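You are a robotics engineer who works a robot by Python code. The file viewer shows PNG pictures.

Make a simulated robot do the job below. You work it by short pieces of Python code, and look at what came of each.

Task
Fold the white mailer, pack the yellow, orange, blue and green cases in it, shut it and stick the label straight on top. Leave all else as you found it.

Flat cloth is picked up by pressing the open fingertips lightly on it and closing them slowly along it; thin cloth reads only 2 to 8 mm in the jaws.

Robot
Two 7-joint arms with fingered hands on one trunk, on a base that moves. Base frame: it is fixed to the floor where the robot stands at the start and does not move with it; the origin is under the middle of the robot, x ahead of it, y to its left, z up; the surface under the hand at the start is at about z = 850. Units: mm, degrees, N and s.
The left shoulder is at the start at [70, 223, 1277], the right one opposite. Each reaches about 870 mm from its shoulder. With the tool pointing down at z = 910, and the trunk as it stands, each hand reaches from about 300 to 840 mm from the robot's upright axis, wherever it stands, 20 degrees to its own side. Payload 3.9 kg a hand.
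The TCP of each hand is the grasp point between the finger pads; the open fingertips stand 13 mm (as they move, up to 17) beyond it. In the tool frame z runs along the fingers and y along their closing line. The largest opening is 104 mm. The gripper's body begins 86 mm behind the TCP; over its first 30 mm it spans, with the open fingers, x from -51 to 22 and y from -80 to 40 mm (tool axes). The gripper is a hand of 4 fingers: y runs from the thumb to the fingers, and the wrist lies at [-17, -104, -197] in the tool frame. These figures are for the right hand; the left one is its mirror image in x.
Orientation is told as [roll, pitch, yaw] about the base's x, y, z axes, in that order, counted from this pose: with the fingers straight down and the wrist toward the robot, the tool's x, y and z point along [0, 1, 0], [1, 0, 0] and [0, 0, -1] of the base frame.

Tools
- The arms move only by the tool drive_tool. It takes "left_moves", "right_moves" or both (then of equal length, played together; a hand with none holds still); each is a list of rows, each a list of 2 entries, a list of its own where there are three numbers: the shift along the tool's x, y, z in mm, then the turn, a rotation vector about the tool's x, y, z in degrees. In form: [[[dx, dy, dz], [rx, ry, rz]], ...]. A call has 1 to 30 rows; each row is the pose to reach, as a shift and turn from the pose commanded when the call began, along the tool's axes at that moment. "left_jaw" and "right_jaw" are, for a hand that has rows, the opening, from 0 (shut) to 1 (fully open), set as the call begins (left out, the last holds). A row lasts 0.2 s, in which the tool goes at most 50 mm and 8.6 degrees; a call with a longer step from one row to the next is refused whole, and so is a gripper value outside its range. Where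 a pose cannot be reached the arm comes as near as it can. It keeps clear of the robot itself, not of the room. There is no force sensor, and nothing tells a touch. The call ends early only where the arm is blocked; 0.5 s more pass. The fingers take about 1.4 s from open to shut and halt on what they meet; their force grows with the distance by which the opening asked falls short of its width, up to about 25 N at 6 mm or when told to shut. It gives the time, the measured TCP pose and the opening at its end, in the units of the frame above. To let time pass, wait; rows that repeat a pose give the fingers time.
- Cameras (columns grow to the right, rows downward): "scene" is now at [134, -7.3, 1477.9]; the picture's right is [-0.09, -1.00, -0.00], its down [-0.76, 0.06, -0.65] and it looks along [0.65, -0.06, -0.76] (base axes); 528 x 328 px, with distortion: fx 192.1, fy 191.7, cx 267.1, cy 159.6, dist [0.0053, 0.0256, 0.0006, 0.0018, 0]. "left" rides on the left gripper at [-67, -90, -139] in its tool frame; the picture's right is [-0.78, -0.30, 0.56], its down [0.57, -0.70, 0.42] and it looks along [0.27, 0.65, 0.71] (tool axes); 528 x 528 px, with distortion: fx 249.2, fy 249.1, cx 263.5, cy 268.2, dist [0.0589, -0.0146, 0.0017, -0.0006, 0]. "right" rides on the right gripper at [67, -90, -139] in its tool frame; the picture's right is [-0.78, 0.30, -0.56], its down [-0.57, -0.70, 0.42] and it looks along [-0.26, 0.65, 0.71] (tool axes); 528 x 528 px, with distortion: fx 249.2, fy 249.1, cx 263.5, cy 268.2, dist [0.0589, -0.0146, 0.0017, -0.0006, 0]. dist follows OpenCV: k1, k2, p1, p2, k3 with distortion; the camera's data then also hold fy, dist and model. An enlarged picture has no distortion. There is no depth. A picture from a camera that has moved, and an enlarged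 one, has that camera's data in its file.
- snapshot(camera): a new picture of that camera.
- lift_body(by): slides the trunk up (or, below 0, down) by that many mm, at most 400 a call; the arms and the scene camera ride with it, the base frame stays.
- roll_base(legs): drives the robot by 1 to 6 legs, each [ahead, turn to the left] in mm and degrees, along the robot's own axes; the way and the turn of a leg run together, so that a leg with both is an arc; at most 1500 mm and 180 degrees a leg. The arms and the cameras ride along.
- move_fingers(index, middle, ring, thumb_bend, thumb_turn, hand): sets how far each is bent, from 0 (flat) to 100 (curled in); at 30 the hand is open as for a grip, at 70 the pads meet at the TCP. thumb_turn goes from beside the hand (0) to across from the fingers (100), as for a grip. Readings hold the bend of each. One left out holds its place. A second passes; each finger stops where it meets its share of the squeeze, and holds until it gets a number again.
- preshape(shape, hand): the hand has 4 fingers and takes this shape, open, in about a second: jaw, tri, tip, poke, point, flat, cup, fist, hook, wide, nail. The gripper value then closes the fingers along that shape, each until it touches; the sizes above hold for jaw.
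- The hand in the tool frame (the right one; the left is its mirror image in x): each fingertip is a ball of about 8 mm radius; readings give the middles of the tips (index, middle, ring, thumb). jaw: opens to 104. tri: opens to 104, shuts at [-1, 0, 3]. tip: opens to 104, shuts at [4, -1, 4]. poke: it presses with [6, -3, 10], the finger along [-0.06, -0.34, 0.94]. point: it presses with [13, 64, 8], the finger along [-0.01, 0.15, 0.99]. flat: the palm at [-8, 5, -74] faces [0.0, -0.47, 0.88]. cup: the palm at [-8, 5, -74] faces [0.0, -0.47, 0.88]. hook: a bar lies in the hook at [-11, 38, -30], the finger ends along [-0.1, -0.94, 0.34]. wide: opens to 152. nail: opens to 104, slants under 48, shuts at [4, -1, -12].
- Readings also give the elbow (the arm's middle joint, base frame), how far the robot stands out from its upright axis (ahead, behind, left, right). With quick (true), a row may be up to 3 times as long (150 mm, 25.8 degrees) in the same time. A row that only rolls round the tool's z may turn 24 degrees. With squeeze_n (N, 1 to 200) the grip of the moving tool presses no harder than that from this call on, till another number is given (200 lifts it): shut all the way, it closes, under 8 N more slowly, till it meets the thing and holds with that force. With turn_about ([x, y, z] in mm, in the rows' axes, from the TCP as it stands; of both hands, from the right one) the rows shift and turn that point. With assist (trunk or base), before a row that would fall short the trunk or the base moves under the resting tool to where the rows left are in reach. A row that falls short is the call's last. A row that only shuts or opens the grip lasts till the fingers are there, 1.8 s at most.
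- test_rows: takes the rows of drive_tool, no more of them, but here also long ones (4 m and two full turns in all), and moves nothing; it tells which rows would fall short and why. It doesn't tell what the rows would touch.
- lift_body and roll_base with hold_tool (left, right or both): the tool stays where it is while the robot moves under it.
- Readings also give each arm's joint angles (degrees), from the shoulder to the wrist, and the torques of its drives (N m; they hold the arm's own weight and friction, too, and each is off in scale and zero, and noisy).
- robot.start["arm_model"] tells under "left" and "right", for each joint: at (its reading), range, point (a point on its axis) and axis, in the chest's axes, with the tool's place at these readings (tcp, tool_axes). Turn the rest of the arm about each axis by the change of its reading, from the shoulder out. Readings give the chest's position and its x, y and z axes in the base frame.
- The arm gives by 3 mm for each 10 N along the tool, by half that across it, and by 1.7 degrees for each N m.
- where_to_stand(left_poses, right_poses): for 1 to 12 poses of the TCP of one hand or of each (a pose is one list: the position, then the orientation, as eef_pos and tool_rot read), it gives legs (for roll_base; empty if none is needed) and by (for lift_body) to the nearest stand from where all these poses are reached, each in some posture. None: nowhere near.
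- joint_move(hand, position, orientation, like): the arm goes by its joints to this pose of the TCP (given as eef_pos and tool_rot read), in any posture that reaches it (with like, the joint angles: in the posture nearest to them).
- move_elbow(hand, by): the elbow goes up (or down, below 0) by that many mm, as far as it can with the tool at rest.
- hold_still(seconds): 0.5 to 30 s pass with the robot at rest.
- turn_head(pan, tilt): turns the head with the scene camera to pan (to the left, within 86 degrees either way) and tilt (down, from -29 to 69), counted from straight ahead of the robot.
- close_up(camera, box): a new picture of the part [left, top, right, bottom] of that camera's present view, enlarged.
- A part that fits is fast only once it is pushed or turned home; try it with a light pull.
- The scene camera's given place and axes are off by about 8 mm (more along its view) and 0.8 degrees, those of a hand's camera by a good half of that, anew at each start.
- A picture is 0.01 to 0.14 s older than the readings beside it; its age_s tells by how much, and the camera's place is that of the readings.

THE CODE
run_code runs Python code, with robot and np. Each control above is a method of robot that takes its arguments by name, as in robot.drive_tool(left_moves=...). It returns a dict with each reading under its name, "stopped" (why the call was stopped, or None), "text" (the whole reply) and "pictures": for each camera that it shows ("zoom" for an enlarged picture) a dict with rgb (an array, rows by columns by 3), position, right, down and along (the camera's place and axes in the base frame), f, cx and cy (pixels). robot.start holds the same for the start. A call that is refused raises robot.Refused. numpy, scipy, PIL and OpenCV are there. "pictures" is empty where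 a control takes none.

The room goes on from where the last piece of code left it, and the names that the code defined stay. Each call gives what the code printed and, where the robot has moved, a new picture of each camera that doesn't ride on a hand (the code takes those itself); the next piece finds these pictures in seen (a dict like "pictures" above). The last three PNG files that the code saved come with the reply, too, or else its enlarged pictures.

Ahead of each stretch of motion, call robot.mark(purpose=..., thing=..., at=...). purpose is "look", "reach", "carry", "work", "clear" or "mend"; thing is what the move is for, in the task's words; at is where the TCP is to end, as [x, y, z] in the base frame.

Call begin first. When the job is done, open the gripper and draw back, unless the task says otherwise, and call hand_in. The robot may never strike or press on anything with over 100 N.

Request:
begin()

```text
The code runs in /workdir/runs/start0.
time: 0.0
left_eef_pos: [429.0, 81.1, 1041.6]
left_tool_rot: [0.0, 0.0, 0.0]
left_gripper_width: 103.6
left_shape: jaw
left_bend: [30.0, 30.0, 30.0, 30.0, 98.0]
left_fingertips: [[-12.2, 59.0, 2.8], [10.6, 60.2, 4.5], [35.6, 59.8, -0.2], [-0.4, -59.9, 1.0]]
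left_joint angles: [0.3, -6.5, -36.2, 134.2, -26.2, -104.4, 20.7]
left_joint torques: [7.2, -4.56, -0.64, 6.47, -0.74, 0.69, 0.04]
left_elbow: [96.9, 171.4, 990.1]
right_eef_pos: [501.1, -279.9, 1051.1]
right_tool_rot: [0.0, -0.1, 0.0]
right_gripper_width: 103.6
right_shape: jaw
right_bend: [30.0, 30.0, 30.0, 30.0, 98.0]
right_fingertips: [[11.7, 59.1, 2.5], [-10.5, 60.6, 3.6], [-35.5, 59.6, 0.1], [-0.2, -60.4, 0.9]]
right_joint angles: [5.7, 29.7, -2.5, 133.5, 22.8, -97.1, 23.1]
right_joint torques: [9.54, 5.57, 5.29, 5.95, -0.87, 0.62, 0.21]
right_elbow: [129.7, -362.5, 1029.5]
trunk travel left (down, up): [-730.0, 210.0]
robot x, y, heading: [1.0, 0.1, -0.1]
stands out: [576.0, 235.0, 283.0, 436.0]
chest position: [1.1, -0.4, 1277.4]
chest axes: [[1.0, 0.0, -0.0001], [0.0, 1.0, 0.0001], [0.0001, -0.0001, 1.0]]
head pan, tilt: [-4.9, 49.6]
at 0 s; pictures: scene
```

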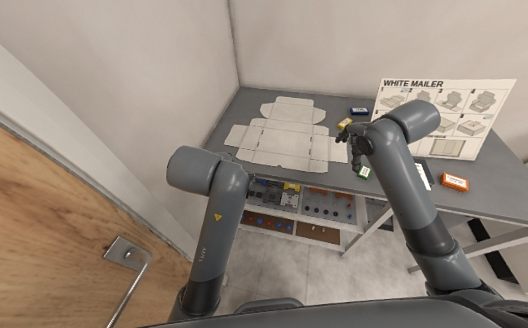

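```python
from PIL import Image
import json
print(robot.start.keys())
print(robot.start['text'] if 'text' in robot.start else '')
print(robot.start['arm_model'])
def save(p,name,scale=1):
    im=Image.fromarray(p['rgb'])
    if scale!=1: im=im.resize((int(im.width*scale),int(im.height*scale)),Image.LANCZOS)
    im.save(name)
r=robot.close_up(camera='scene',box=[370,70,525,170]); save(r['pictures']['zoom'],'a.png'); print({k:v for k,v in r['pictures']['zoom'].items() if k!='rgb'}, r['pictures']['zoom']['rgb'].shape)
r=robot.close_up(camera='scene',box=[215,85,375,190]); save(r['pictures']['zoom'],'b.png')
r=robot.close_up(camera='scene',box=[330,95,490,210]); save(r['pictures']['zoom'],'c.png')
```

```text
dict_keys(['stopped', 'text', 'time', 'left_eef_pos', 'left_tool_rot', 'left_gripper_width', 'left_shape', 'left_bend', 'left_fingertips', 'left_joint angles', 'left_joint torques', 'left_elbow', 'right_eef_pos', 'right_tool_rot', 'right_gripper_width', 'right_shape', 'right_bend', 'right_fingertips', 'right_joint angles', 'right_joint torques', 'right_elbow', 'trunk travel left (down, up)', 'robot x, y, heading', 'stands out', 'chest position', 'chest axes', 'head pan, tilt', 'pictures', 'arm_model'])
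time: 0.0
left_eef_pos: [429.0, 81.1, 1041.6]
left_tool_rot: [0.0, 0.0, 0.0]
left_gripper_width: 103.6
left_shape: jaw
left_bend: [30.0, 30.0, 30.0, 30.0, 98.0]
left_fingertips: [[-12.2, 59.0, 2.8], [10.6, 60.2, 4.5], [35.6, 59.8, -0.2], [-0.4, -59.9, 1.0]]
left_joint angles: [0.3, -6.5, -36.2, 134.2, -26.2, -104.4, 20.7]
left_joint torques: [7.2, -4.56, -0.64, 6.47, -0.74, 0.69, 0.04]
left_elbow: [96.9, 171.4, 990.1]
right_eef_pos: [501.1, -279.9, 1051.1]
right_tool_rot: [0.0, -0.1, 0.0]
right_gripper_width: 103.6
right_shape: jaw
right_bend: [30.0, 30.0, 30.0, 30.0, 98.0]
right_fingertips: [[11.7, 59.1, 2.5], [-10.5, 60.6, 3.6], [-35.5, 59.6, 0.1], [-0.2, -60.4, 0.9]]
right_joint angles: [5.7, 29.7, -2.5, 133.5, 22.8, -97.1, 23.1]
right_joint torques: [9.54, 5.57, 5.29, 5.95, -0.87, 0.62, 0.21]
right_elbow: [129.7, -362.5, 1029.5]
trunk travel left (down, up): [-730.0, 210.0]
robot x, y, heading: [1.0, 0.1, -0.1]
stands out: [576.0, 235.0, 283.0, 436.0]
chest position: [1.1, -0.4, 1277.4]
chest axes: [[1.0, 0.0, -0.0001], [0.0, 1.0, 0.0001], [0.0001, -0.0001, 1.0]]
head pan, tilt: [-4.9, 49.6]
{'left': {'at': [0.33, -6.52, -36.15, 134.18, -26.16, -104.4, 20.68], 'range': [[-66.0, 170.0], [-23.0, 147.0], [-147.0, 147.0], [2.0, 144.0], [-164.0, 164.0], [-115.0, 115.0], [-172.0, 172.0]], 'point': [[69.8, 153.6, 0.1], [70.0, 223.2, 0.1], [70.4, 213.3, -86.1], [95.5, 172.8, -285.1], [175.0, 120.9, -223.7], [325.5, 99.2, -38.3], [358.6, 99.2, -82.2]], 'axis': [[0.0, -0.9554, -0.2954], [1.0, -0.0017, 0.0056], [-0.0053, 0.1136, 0.9935], [-0.5918, -0.8012, 0.0884], [-0.5743, 0.3421, -0.7437], [-0.2818, -0.9356, -0.2127], [-0.6016, -0.0004, 0.7988]], 'slides': [False, False, False, False, False, False, False], 'tcp': [429.9, 82.5, -234.8], 'tool_axes': [[-0.0003, 1.0, 0.0003], [1.0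, 0.0003, -0.0003], [-0.0003, 0.0003, -1.0]]}, 'right': {'at': [5.72, 29.7, -2.55, 133.54, 22.79, -97.15, 23.13], 'range': [[-66.0, 170.0], [-23.0, 147.0], [-147.0, 147.0], [2.0, 144.0], [-164.0, 164.0], [-115.0, 115.0], [-172.0, 172.0]], 'point': [[69.8, -153.4, 0.1], [71.9, -222.9, 0.2], [80.3, -265.8, -74.8], [129.7, -363.8, -247.4], [223.5, -330.5, -193.9], [394.5, -296.8, -29.1], [427.5, -296.8, -73.0]], 'axis': [[0.0, -0.9553, 0.2956], [-0.995, -0.0294, -0.0953], [0.0973, -0.4941, -0.8639], [0.0226, -0.8667, 0.4983], [0.6541, 0.3897, 0.6482], [0.3137, -0.9196, 0.2364], [0.6015, -0.0001, -0.7988]], 'slides': [False, False, False, False, False, False, False], 'tcp': [498.8, -280.1, -225.7], 'tool_axes': [[0.0001, 1.0, -0.0001], [1.0, -0.0001, -0.0003], [-0.0003, -0.0001, -1.0]]}}
{'position': array([ 134. ,   -7.3, 1477.9]), 'right': array([-8.500e-02, -9.964e-01, -1.000e-04]), 'down': array([-0.7594,  0.0648, -0.6474]), 'along': array([ 0.645 , -0.055 , -0.7622]), 'f': 635.2, 'cx': -300.2, 'cy': 294.1, 'age_s': 0.04} (328, 528, 3)
at 0 s; pictures: a.png, b.png, c.png
```

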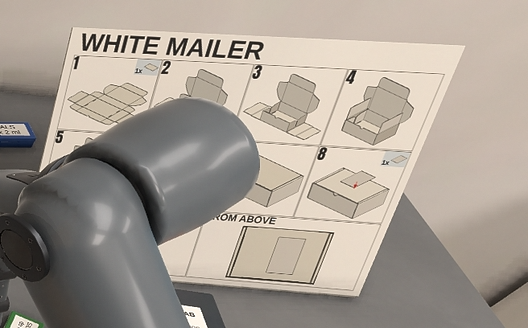

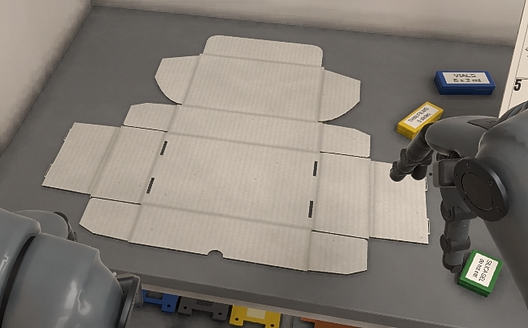

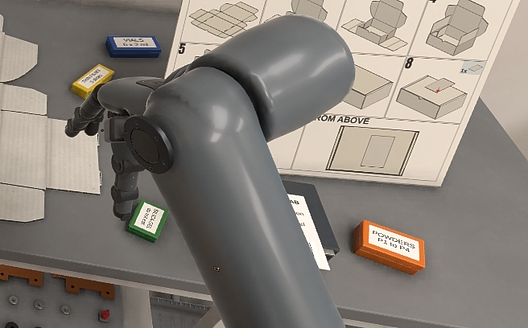

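```python
S0=robot.start['pictures']['scene']
print({k:v for k,v in S0.items() if k!='rgb'})
L0=robot.snapshot(camera='left')['pictures']['left']; save(L0,'a.png',2)
R0=robot.snapshot(camera='right')['pictures']['right']; save(R0,'b.png',2)
print({k:v for k,v in L0.items() if k!='rgb'})
print({k:v for k,v in R0.items() if k!='rgb'})
save(S0,'c.png',2.5)
```

```text
{'position': array([ 134. ,   -7.3, 1477.9]), 'right': array([-8.500e-02, -9.964e-01, -1.000e-04]), 'down': array([-0.7594,  0.0648, -0.6474]), 'along': array([ 0.645 , -0.055 , -0.7622]), 'f': 192.1, 'cx': 267.1, 'cy': 159.6, 'fy': 191.7, 'dist': array([0.0053, 0.0256, 0.0006, 0.0018, 0.    ]), 'model': 'radial', 'age_s': 0.04}
{'position': array([ 340.5,   15.1, 1182.5]), 'right': array([-0.2974, -0.7749, -0.5577]), 'down': array([-0.7018,  0.5735, -0.4226]), 'along': array([ 0.6473,  0.2657, -0.7144]), 'f': 249.2, 'cx': 263.5, 'cy': 268.2, 'fy': 249.1, 'dist': array([ 0.0589, -0.0146,  0.0017, -0.0006,  0.    ]), 'model': 'radial', 'age_s': 0.036}
{'position': array([ 409.1, -213.2, 1191.7]), 'right': array([ 0.2963, -0.7757,  0.5572]), 'down': array([-0.7013, -0.5728, -0.4243]), 'along': array([ 0.6484, -0.265 , -0.7137]), 'f': 249.2, 'cx': 263.5, 'cy': 268.2, 'fy': 249.1, 'dist': array([ 0.0589, -0.0146,  0.0017, -0.0006,  0.    ]), 'model': 'radial', 'age_s': 0.049}
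at 0 s; pictures: a.png, b.png, c.png
```

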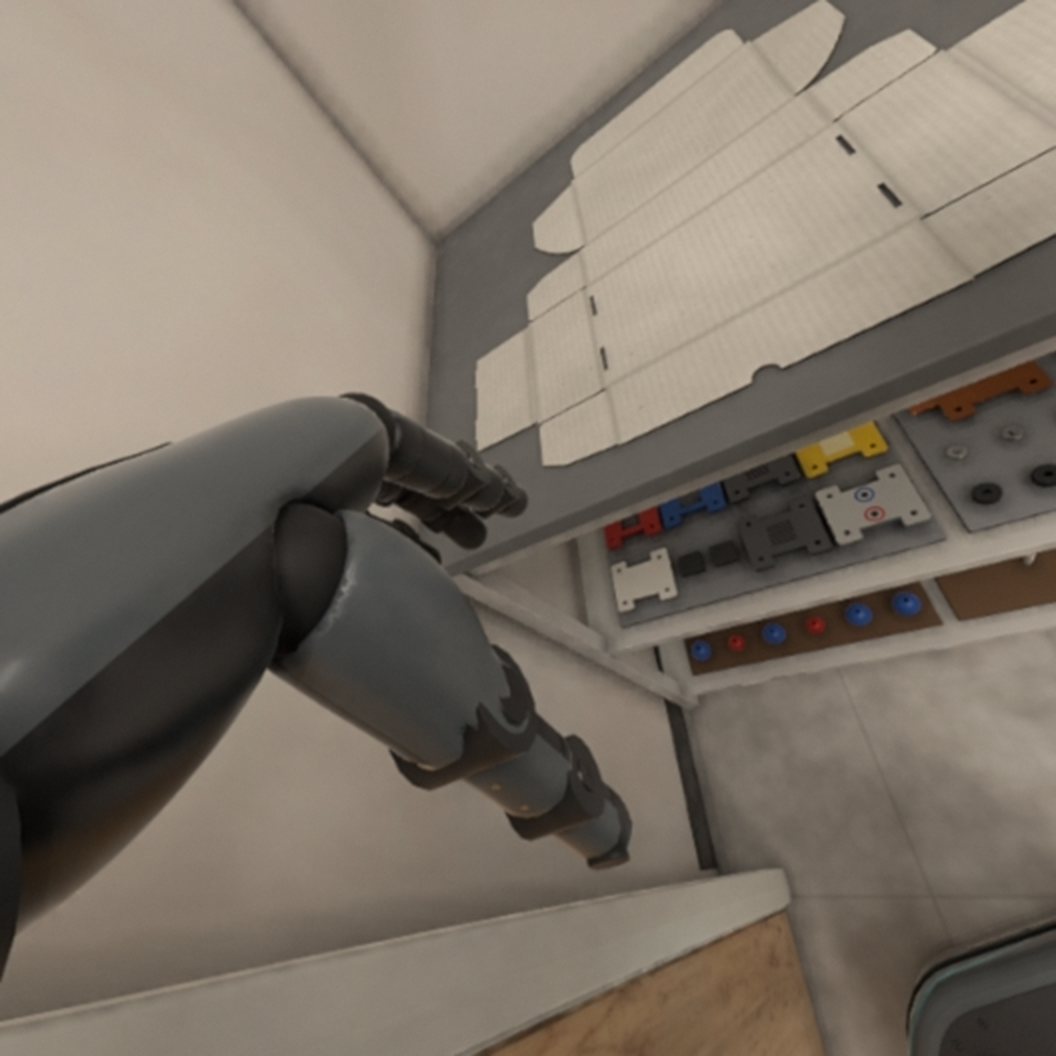

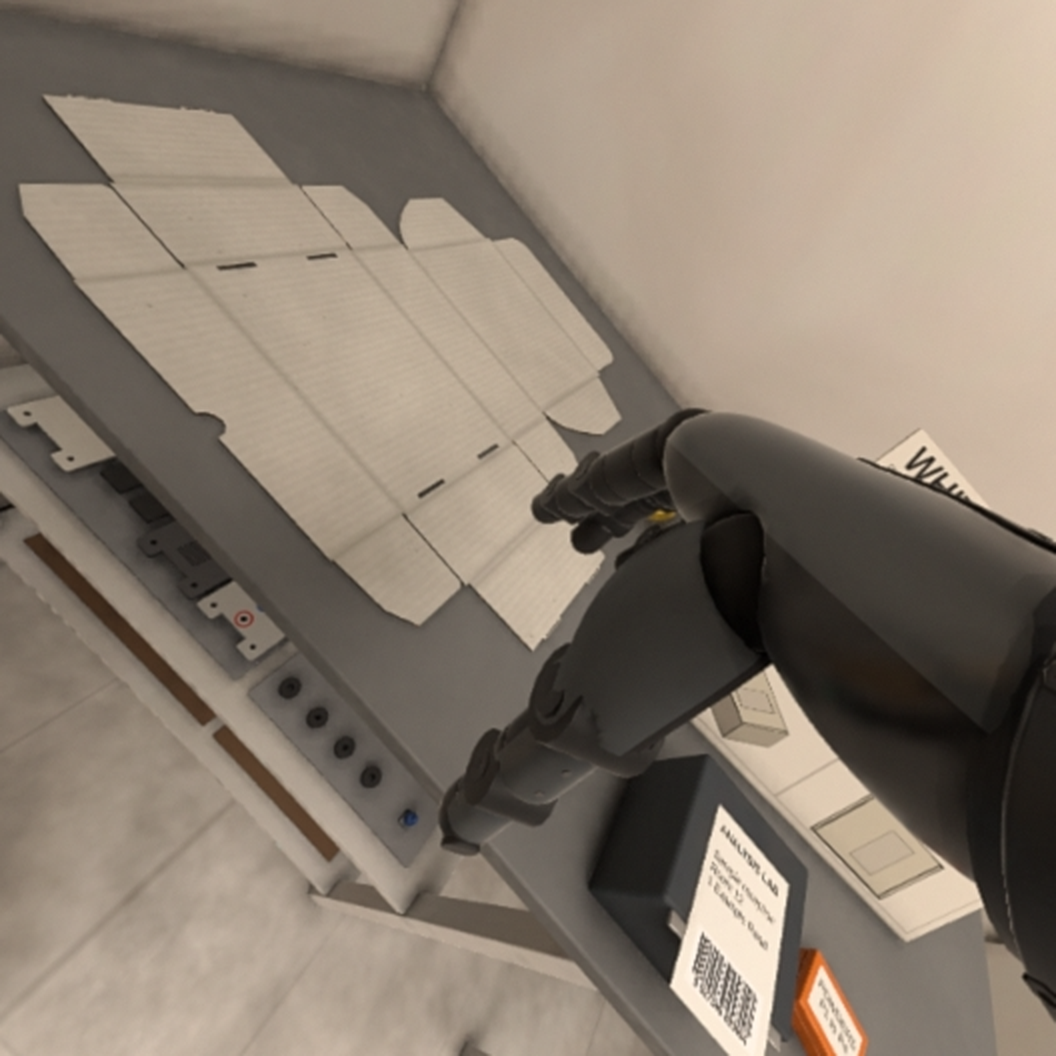

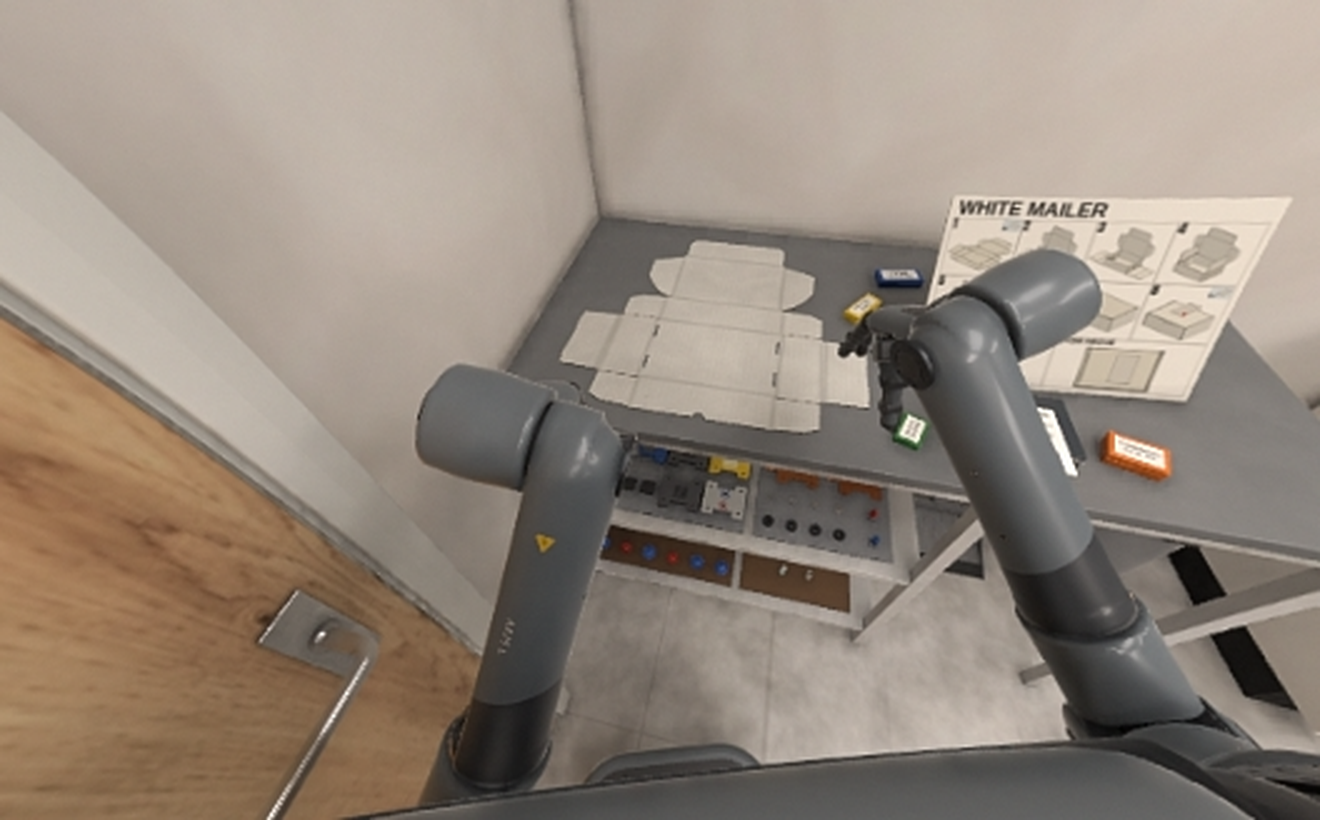

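```python
import cv2
def zoom(cam,box,name=None,scale=2):
    p=robot.close_up(camera=cam,box=[int(b) for b in box])['pictures']['zoom']
    if name: save(p,name,scale)
    return p
def ray(p,u,v):
    f=p['f']; fy=p.get('fy',f)
    if 'dist' in p and p['dist'] is not None:
        K=np.array([[f,0,p['cx']],[0,fy,p['cy']],[0,0,1.]])
        x,y=cv2.undistortPointsIter(np.array([[[u,v]]],float),K,np.array(p['dist'],float),None,None,(3,50,1e-9))[0,0]
    else: x,y=(u-p['cx'])/f,(v-p['cy'])/fy
    d=x*np.array(p['right'])+y*np.array(p['down'])+np.array(p['along'])
    return np.array(p['position'],float),d/np.linalg.norm(d)
def onz(p,u,v,z=850):
    o,d=ray(p,u,v); return o+d*(z-o[2])/d[2]
def proj(p,P):
    P=np.atleast_2d(np.array(P,float))-p['position']
    c=np.stack([P@p['right'],P@p['down'],P@p['along']],1)
    x=c[:,0]/c[:,2]; y=c[:,1]/c[:,2]
    f=p['f']; fy=p.get('fy',f)
    if 'dist' in p and p['dist'] is not None:
        k1,k2,p1,p2,k3=p['dist']; r2=x*x+y*y; s=1+k1*r2+k2*r2**2+k3*r2**3
        x,y=x*s+2*p1*x*y+p2*(r2+2*x*x), y*s+p1*(r2+2*y*y)+2*p2*x*y
    return np.stack([f*x+p['cx'],fy*y+p['cy']],1)
def tri(*obs):
    A=np.zeros((3,3)); b=np.zeros(3); rs=[]
    for p,u,v in obs:
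        o,d=ray(p,u,v); M=np.eye(3)-np.outer(d,d); A+=M; b+=M@o; rs.append((o,M))
    X=np.linalg.solve(A,b)
    return X,[round(float(np.linalg.norm(M@(X-o))),1) for o,M in rs]
zoom('scene',[378,82,448,126],'a.png')
zoom('scene',[432,82,502,126],'b.png')
zoom('scene',[420,108,500,162],'c.png')
```

```text
at 0 s; pictures: a.png, b.png, c.png
```

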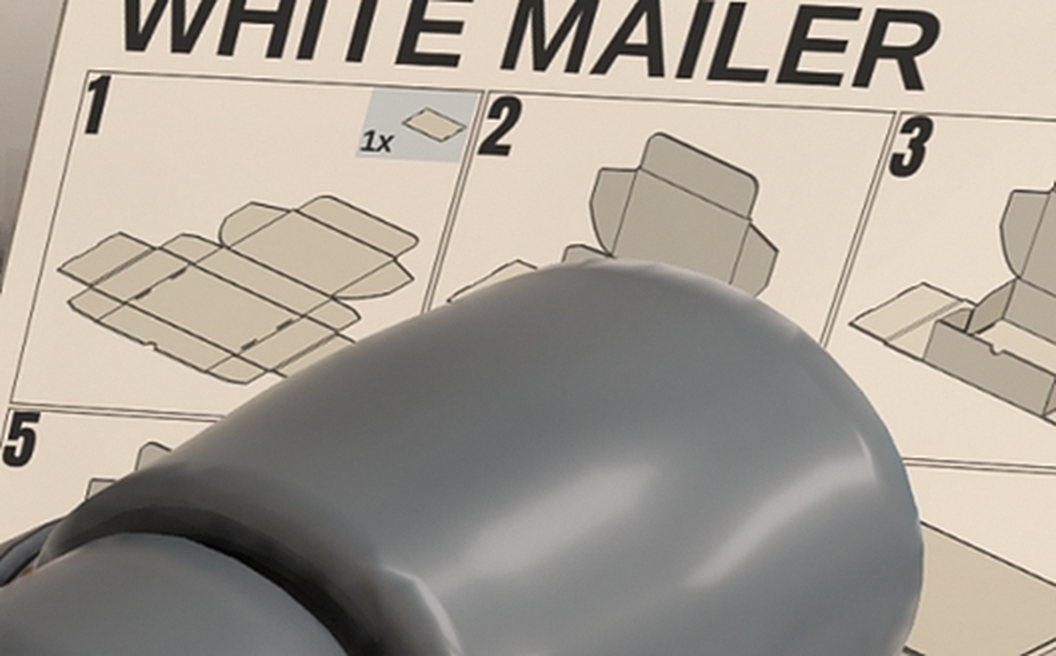

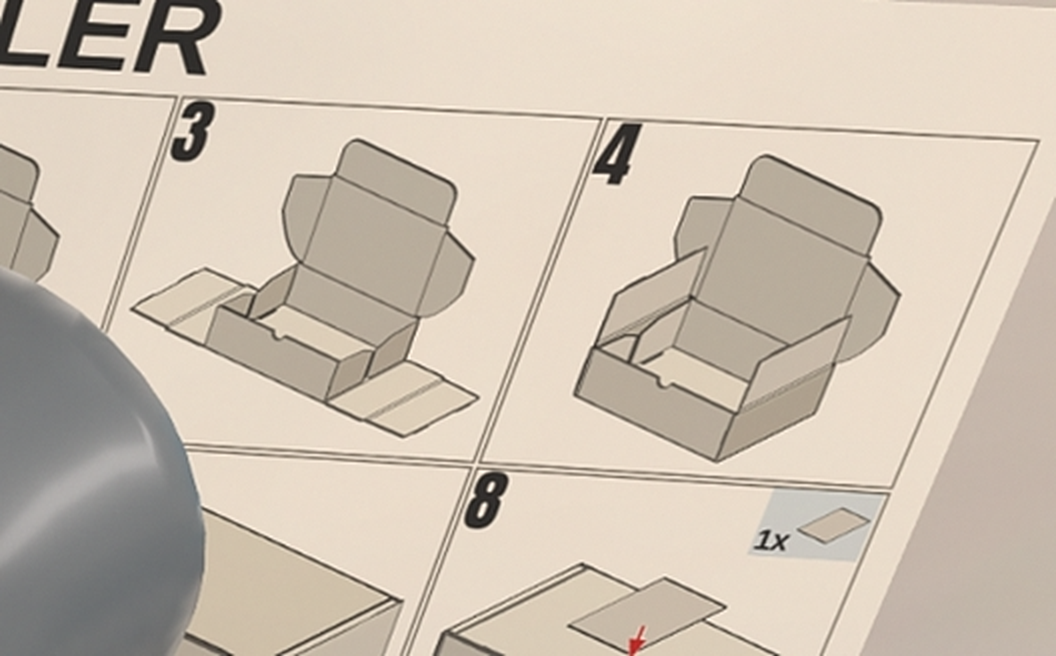

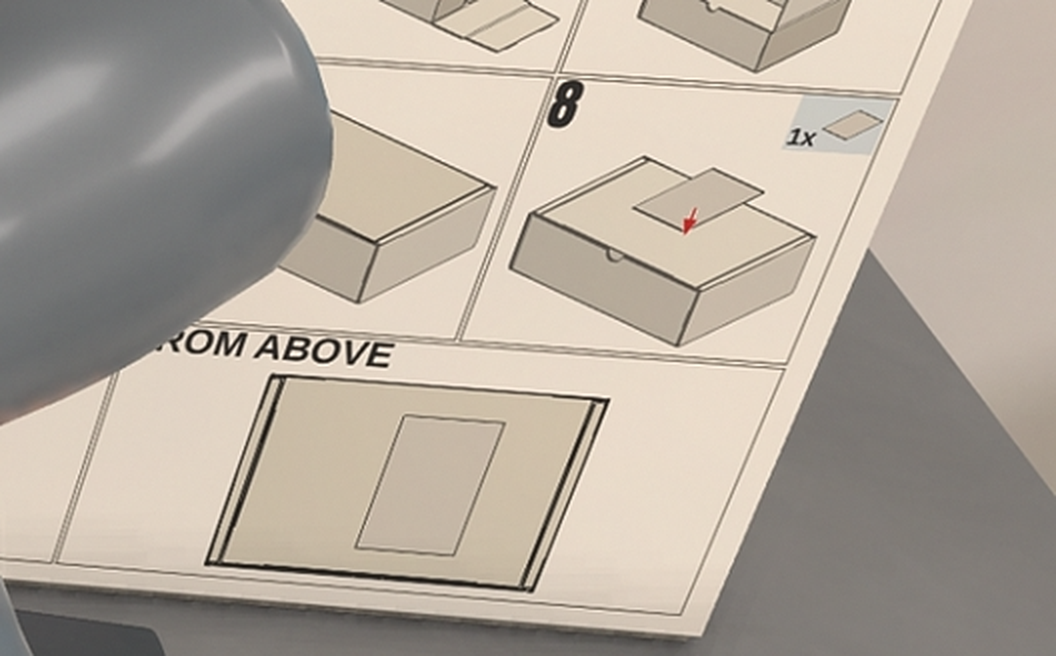

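```python
def tiles(cam,box,w=88,h=None):
    if h is None: h=w*328/528 if cam=='scene' else w
    h=int(round(h)); out=[]
    W,H=(528,328) if cam=='scene' else (528,528)
    for y in np.arange(box[1],box[3],h-8):
        for x in np.arange(box[0],box[2],w-8):
            x=min(x,W-w); y=min(y,H-h)
            out.append(zoom(cam,[x,y,x+w,y+h]))
    return out
def ortho(ps,x0,x1,y0,y1,z=850,s=1.5,grid=50,name=None,org=None,ax=None):
    # image: up=+x, left=+y
    xs=np.arange(x1,x0,-1/s); ys=np.arange(y1,y0,-1/s)
    X,Y=np.meshgrid(xs,ys,indexing='ij')
    P=np.stack([X.ravel(),Y.ravel(),np.full(X.size,float(z))],1)
    if org is not None: P=np.array(org)+P@np.array(ax)
    img=np.zeros(X.shape+(3,),np.uint8); best=np.full(X.shape,-1.)
    for p in ps:
        uv=proj(p,P).astype(np.float32).reshape(X.shape+(2,))
        H,W=p['rgb'].shape[:2]
        m=np.minimum(np.minimum(uv[...,0],W-1-uv[...,0]),np.minimum(uv[...,1],H-1-uv[...,1]))
        m[((P-p['position'])@p['along']).reshape(X.shape)<0]=-1
        im=cv2.remap(np.ascontiguousarray(p['rgb']),uv[...,0],uv[...,1],cv2.INTER_CUBIC)
        k=(m>best)&(m>0); img[k]=im[k]; best[k]=m[k]
    if grid:
        ov=img.copy()
        for x in np.arange(np.ceil(x0/grid)*grid,x1,grid):
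            r=int(round((x1-x)*s)); cv2.line(ov,(0,r),(img.shape[1],r),(0,160,255),1); cv2.putText(img,str(int(x)),(2,r-2),0,0.45,(255,0,0),1); cv2.putText(ov,str(int(x)),(2,r-2),0,0.45,(255,0,0),1)
        for y in np.arange(np.ceil(y0/grid)*grid,y1,grid):
            c=int(round((y1-y)*s)); cv2.line(ov,(c,0),(c,img.shape[0]),(0,160,255),1); cv2.putText(img,str(int(y)),(c+2,12),0,0.45,(255,0,0),1); cv2.putText(ov,str(int(y)),(c+2,12),0,0.45,(255,0,0),1)
        img=(0.65*img+0.35*ov).astype(np.uint8)
    if name: Image.fromarray(img).save(name)
    return img
TS=tiles('scene',[205,80,500,205])
print(len(TS))
ortho(TS,430,1130,-850,300,s=1.3,name='a.png')
TR=tiles('right',[0,30,330,330],w=132)
ortho(TR,430,1130,-450,300,s=1.6,name='b.png')
TL=tiles('left',[220,0,528,250],w=132)
ortho(TL,430,1130,-450,300,s=1.6,name='c.png');
```

```text
12
at 0 s; pictures: a.png, b.png, c.png
```

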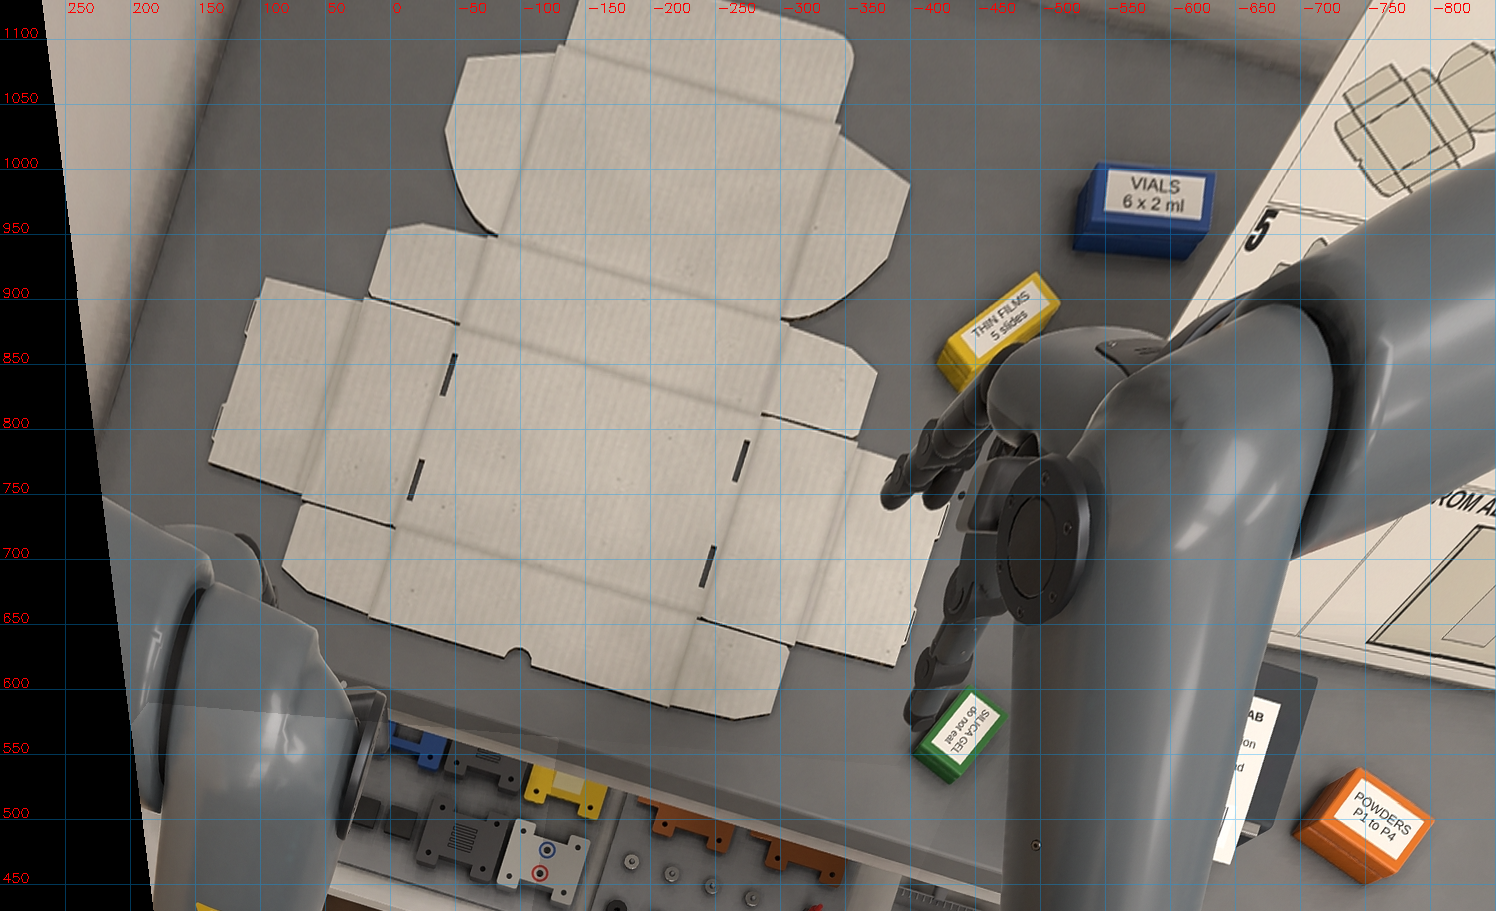

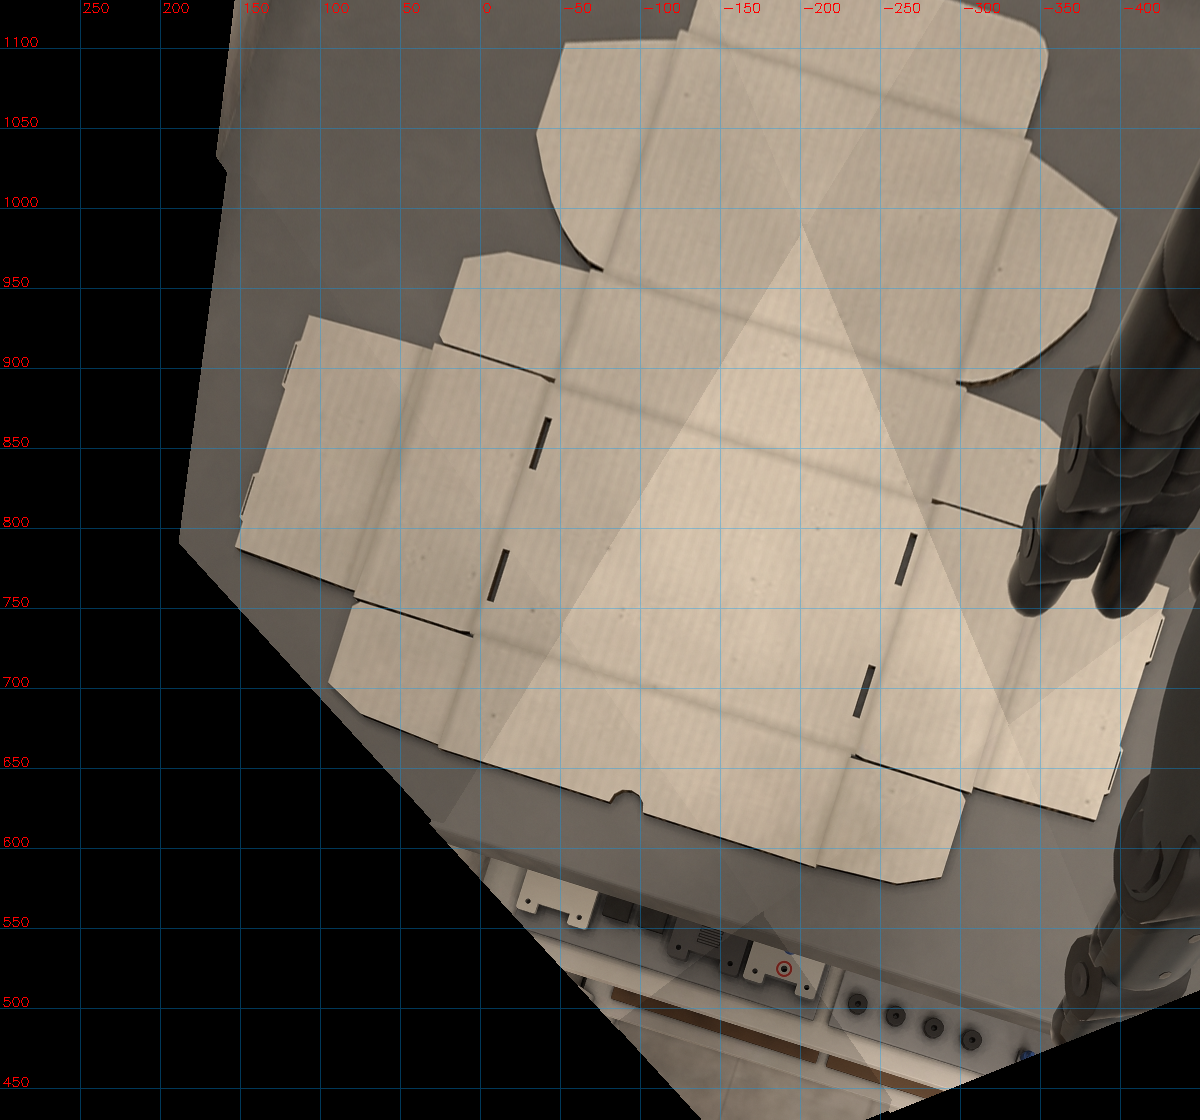

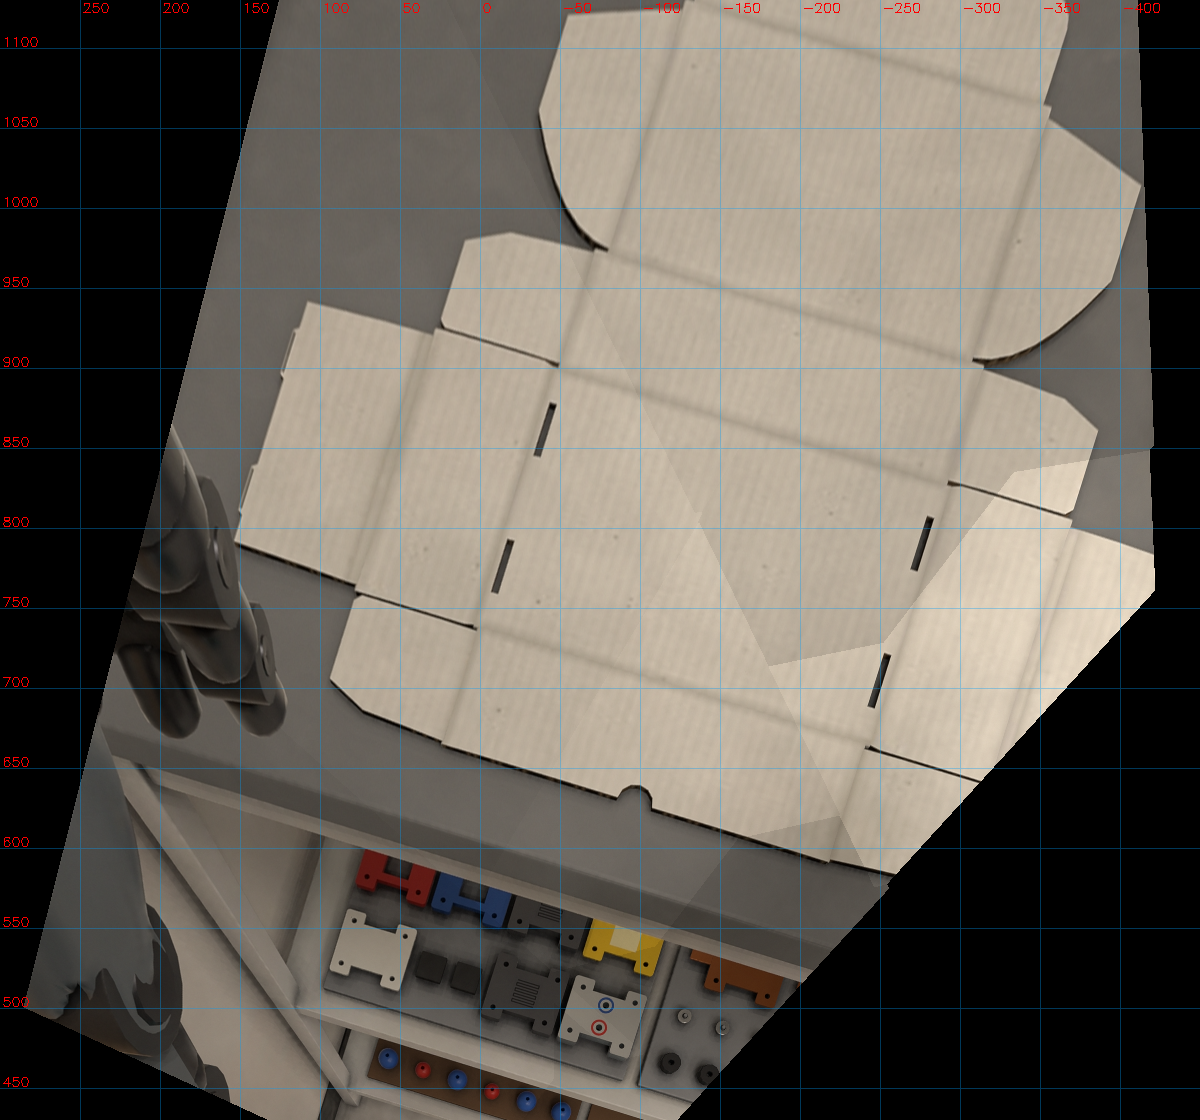

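```python
zoom('right',[170,240,280,350],'a.png')
zoom('right',[0,35,110,145],'b.png')
zoom('left',[225,150,335,260],'c.png')
```

```text
at 0 s; pictures: a.png, b.png, c.png
```

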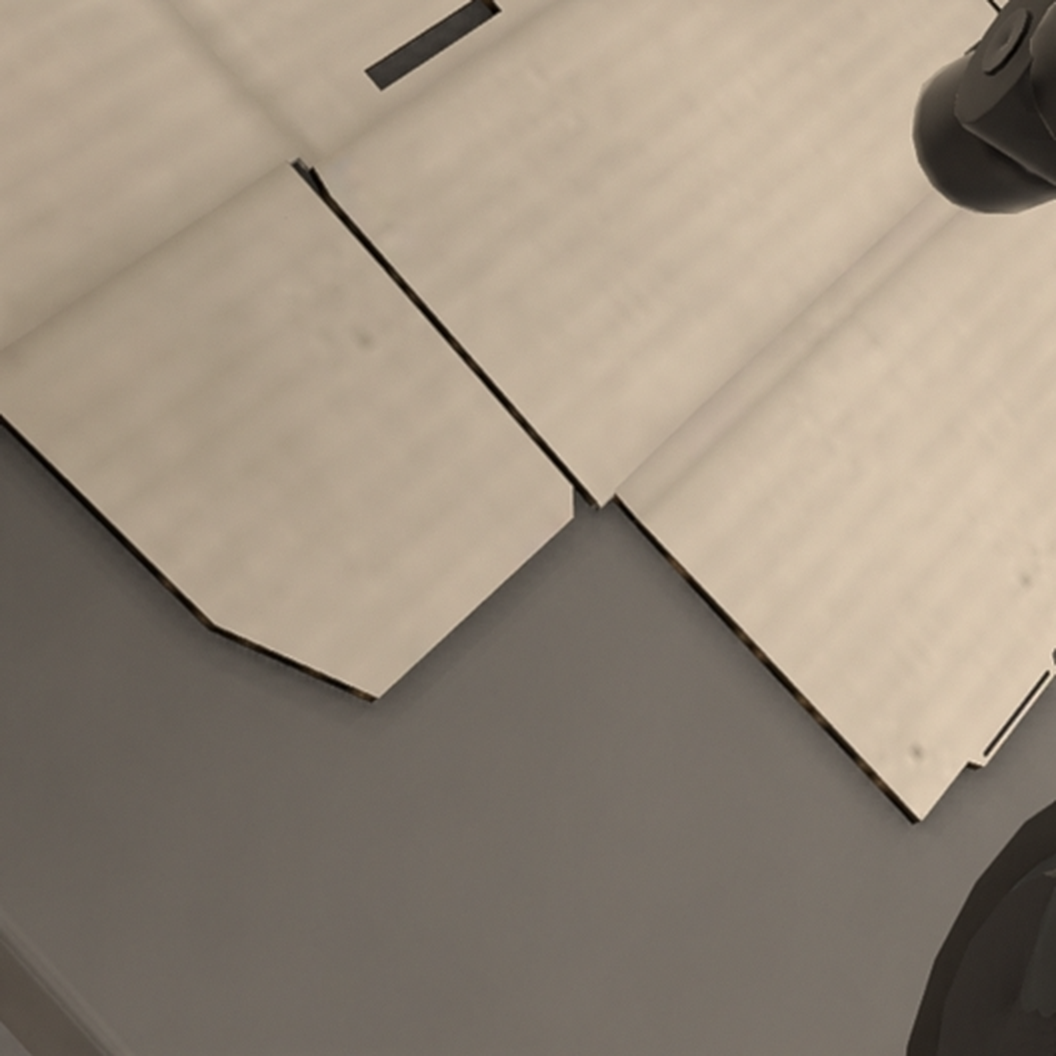

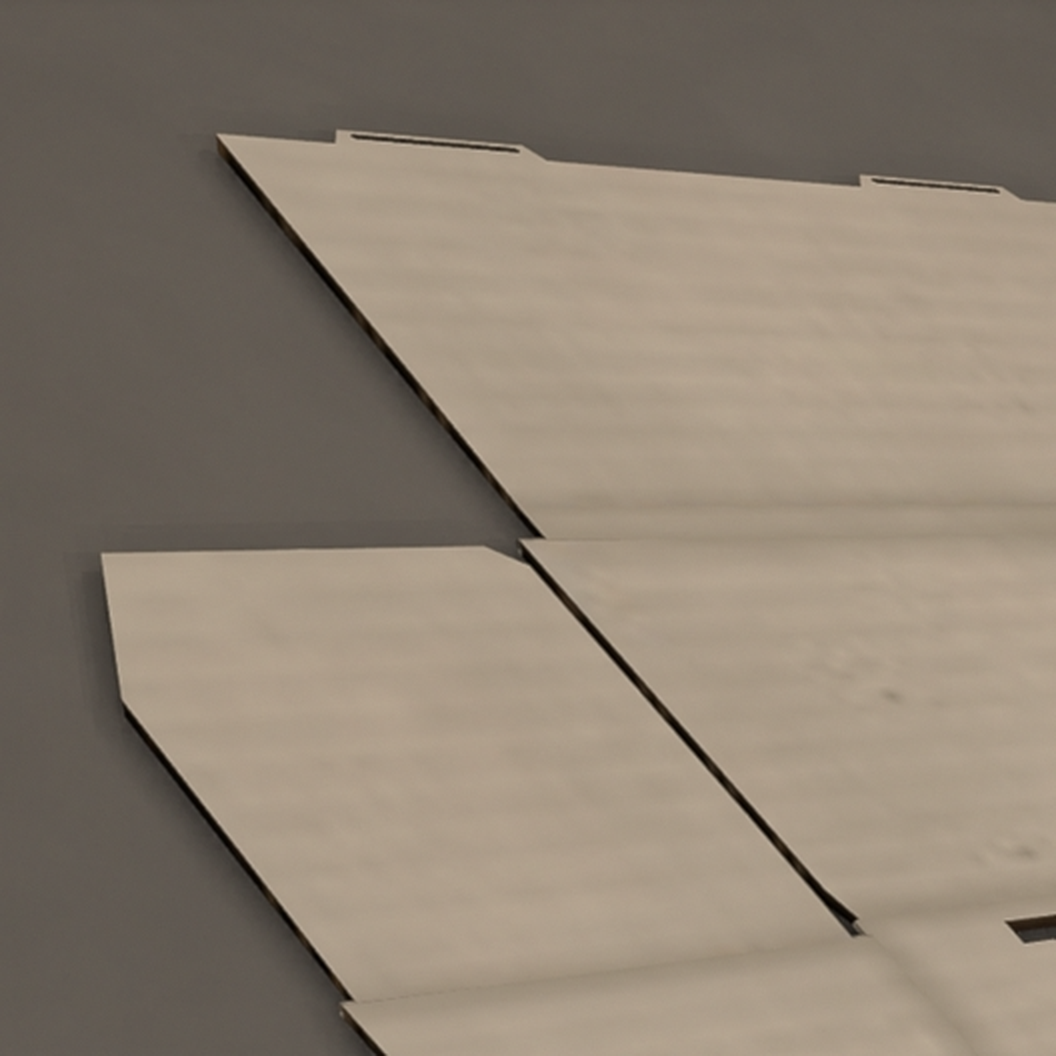

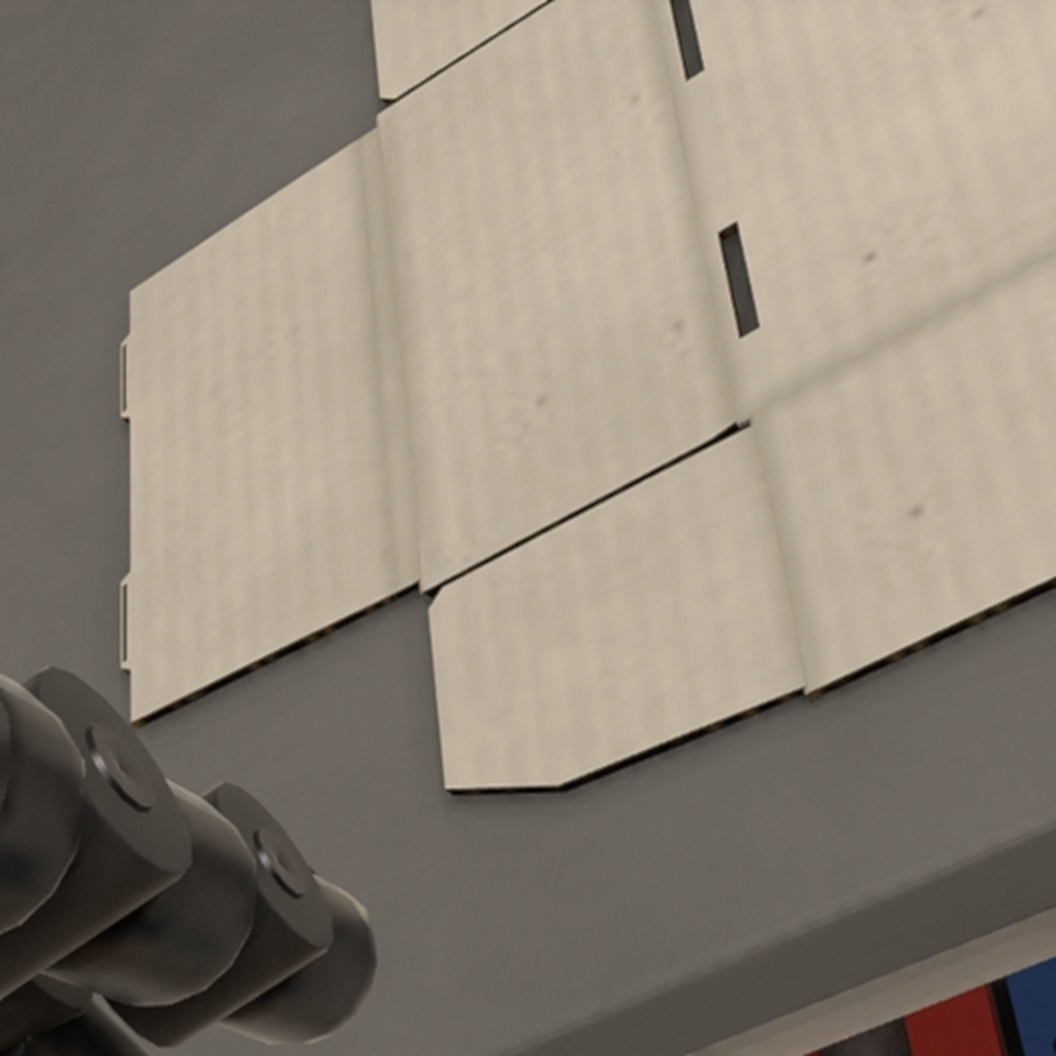

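```python
import time
# rough corner list from scene ortho (px at s=1.3)
def so(c,r): return np.array([1130-r/1.3,300-c/1.3,850.])
pts={'Lin_f':so(209,462),'Lin_b':so(266,278),'LearF_o':so(282,566),'LearF_c':so(306,591),'FW_L':so(369,618),'notchL':so(505,657),'notchR':so(531,665),'FW_R':so(668,707),
'RearF_c':so(736,719),'RearF_o':so(771,713),'Rin_f':so(894,665),'slLF':so(416,480),'slLB':so(449,374),'slRF':so(707,566),'slRB':so(741,461),
'LearB_o':so(388,230),'LearB_c':so(423,223),'RearB_o':so(877,372),'RearB_c':so(851,347),'dustL_t':so(468,58),'dustL_m':so(445,130),'dustR_t':so(909,184),'dustR_m':so(887,259),'lidL':so(558,45),'lidR':so(841,125),
'cLF':so(394,527),'cLB':so(459,324),'cRF':so(698,618),'cRB':so(762,414),'hL':so(497,236),'hR':so(781,319),'LwF':so(302,499),'LwB':so(365,297),'RwF':so(794,645),'RwB':so(857,442)}
# homographies between orthos through ECC
def gray(i): return cv2.cvtColor(i,cv2.COLOR_RGB2GRAY).astype(np.float32)
ref={'S':[(724,-3),(881,-53),(654,-236),(812,-286)],'R':[(733,5),(892,-46),(657,-232),(817,-282)],'L':[(738,3),(902,-48),(663,-240),(828,-292)]}
Hm={k:cv2.getPerspectiveTransform(np.float32(ref['S']),np.float32(ref[k])) for k in ref}
T={'S':TS,'R':TR,'L':TL}
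def mont(names,cams='SRL',half=12,s=6):
    rows=[]
    for k in cams:
        row=[]
        for n in names:
            q=cv2.perspectiveTransform(np.float32([[pts[n][:2]]]),Hm[k])[0,0]
            im=ortho(T[k],q[0]-half,q[0]+half-1e-6,q[1]-half,q[1]+half-1e-6,s=s,grid=0)[:2*half*s,:2*half*s].copy()
            c=half*s; cv2.circle(im,(c,c),2,(255,0,0),-1); cv2.putText(im,n,(2,12),0,0.45,(0,0,255),1)
            row.append(im)
        rows.append(np.hstack(row))
    return np.vstack(rows)
N=list(pts)
Image.fromarray(np.vstack([mont(N[:9]),mont(N[9:18])])).save('a.png')
Image.fromarray(np.vstack([mont(N[18:27]),mont(N[26:35])])).save('b.png')
```

```text
at 0 s; pictures: a.png, b.png
```

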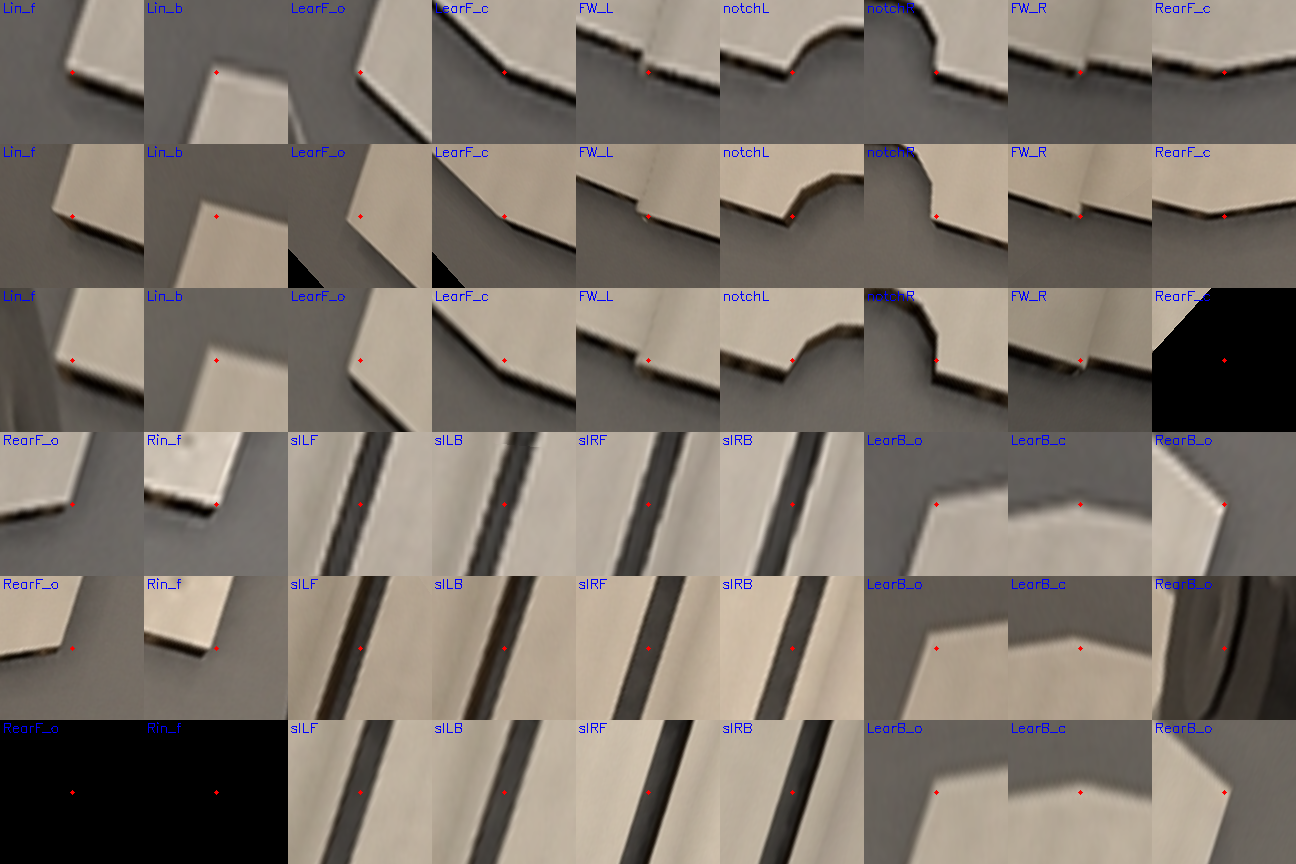

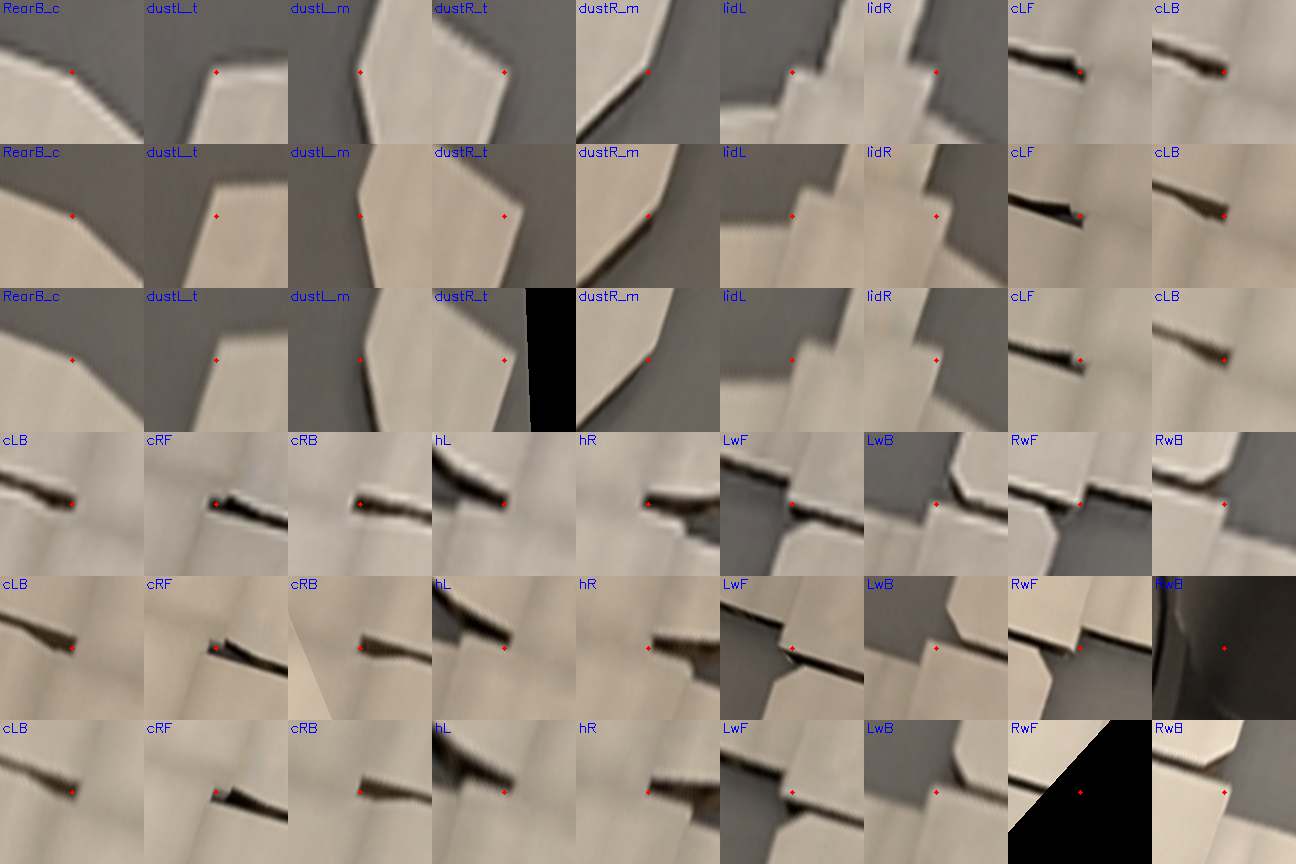

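```python
zoom('left',[260,360,348,448],'a.png')
zoom('left',[190,205,278,293],'b.png')
zoom('right',[285,370,443,528],'c.png')
```

```text
at 0 s; pictures: a.png, b.png, c.png
```

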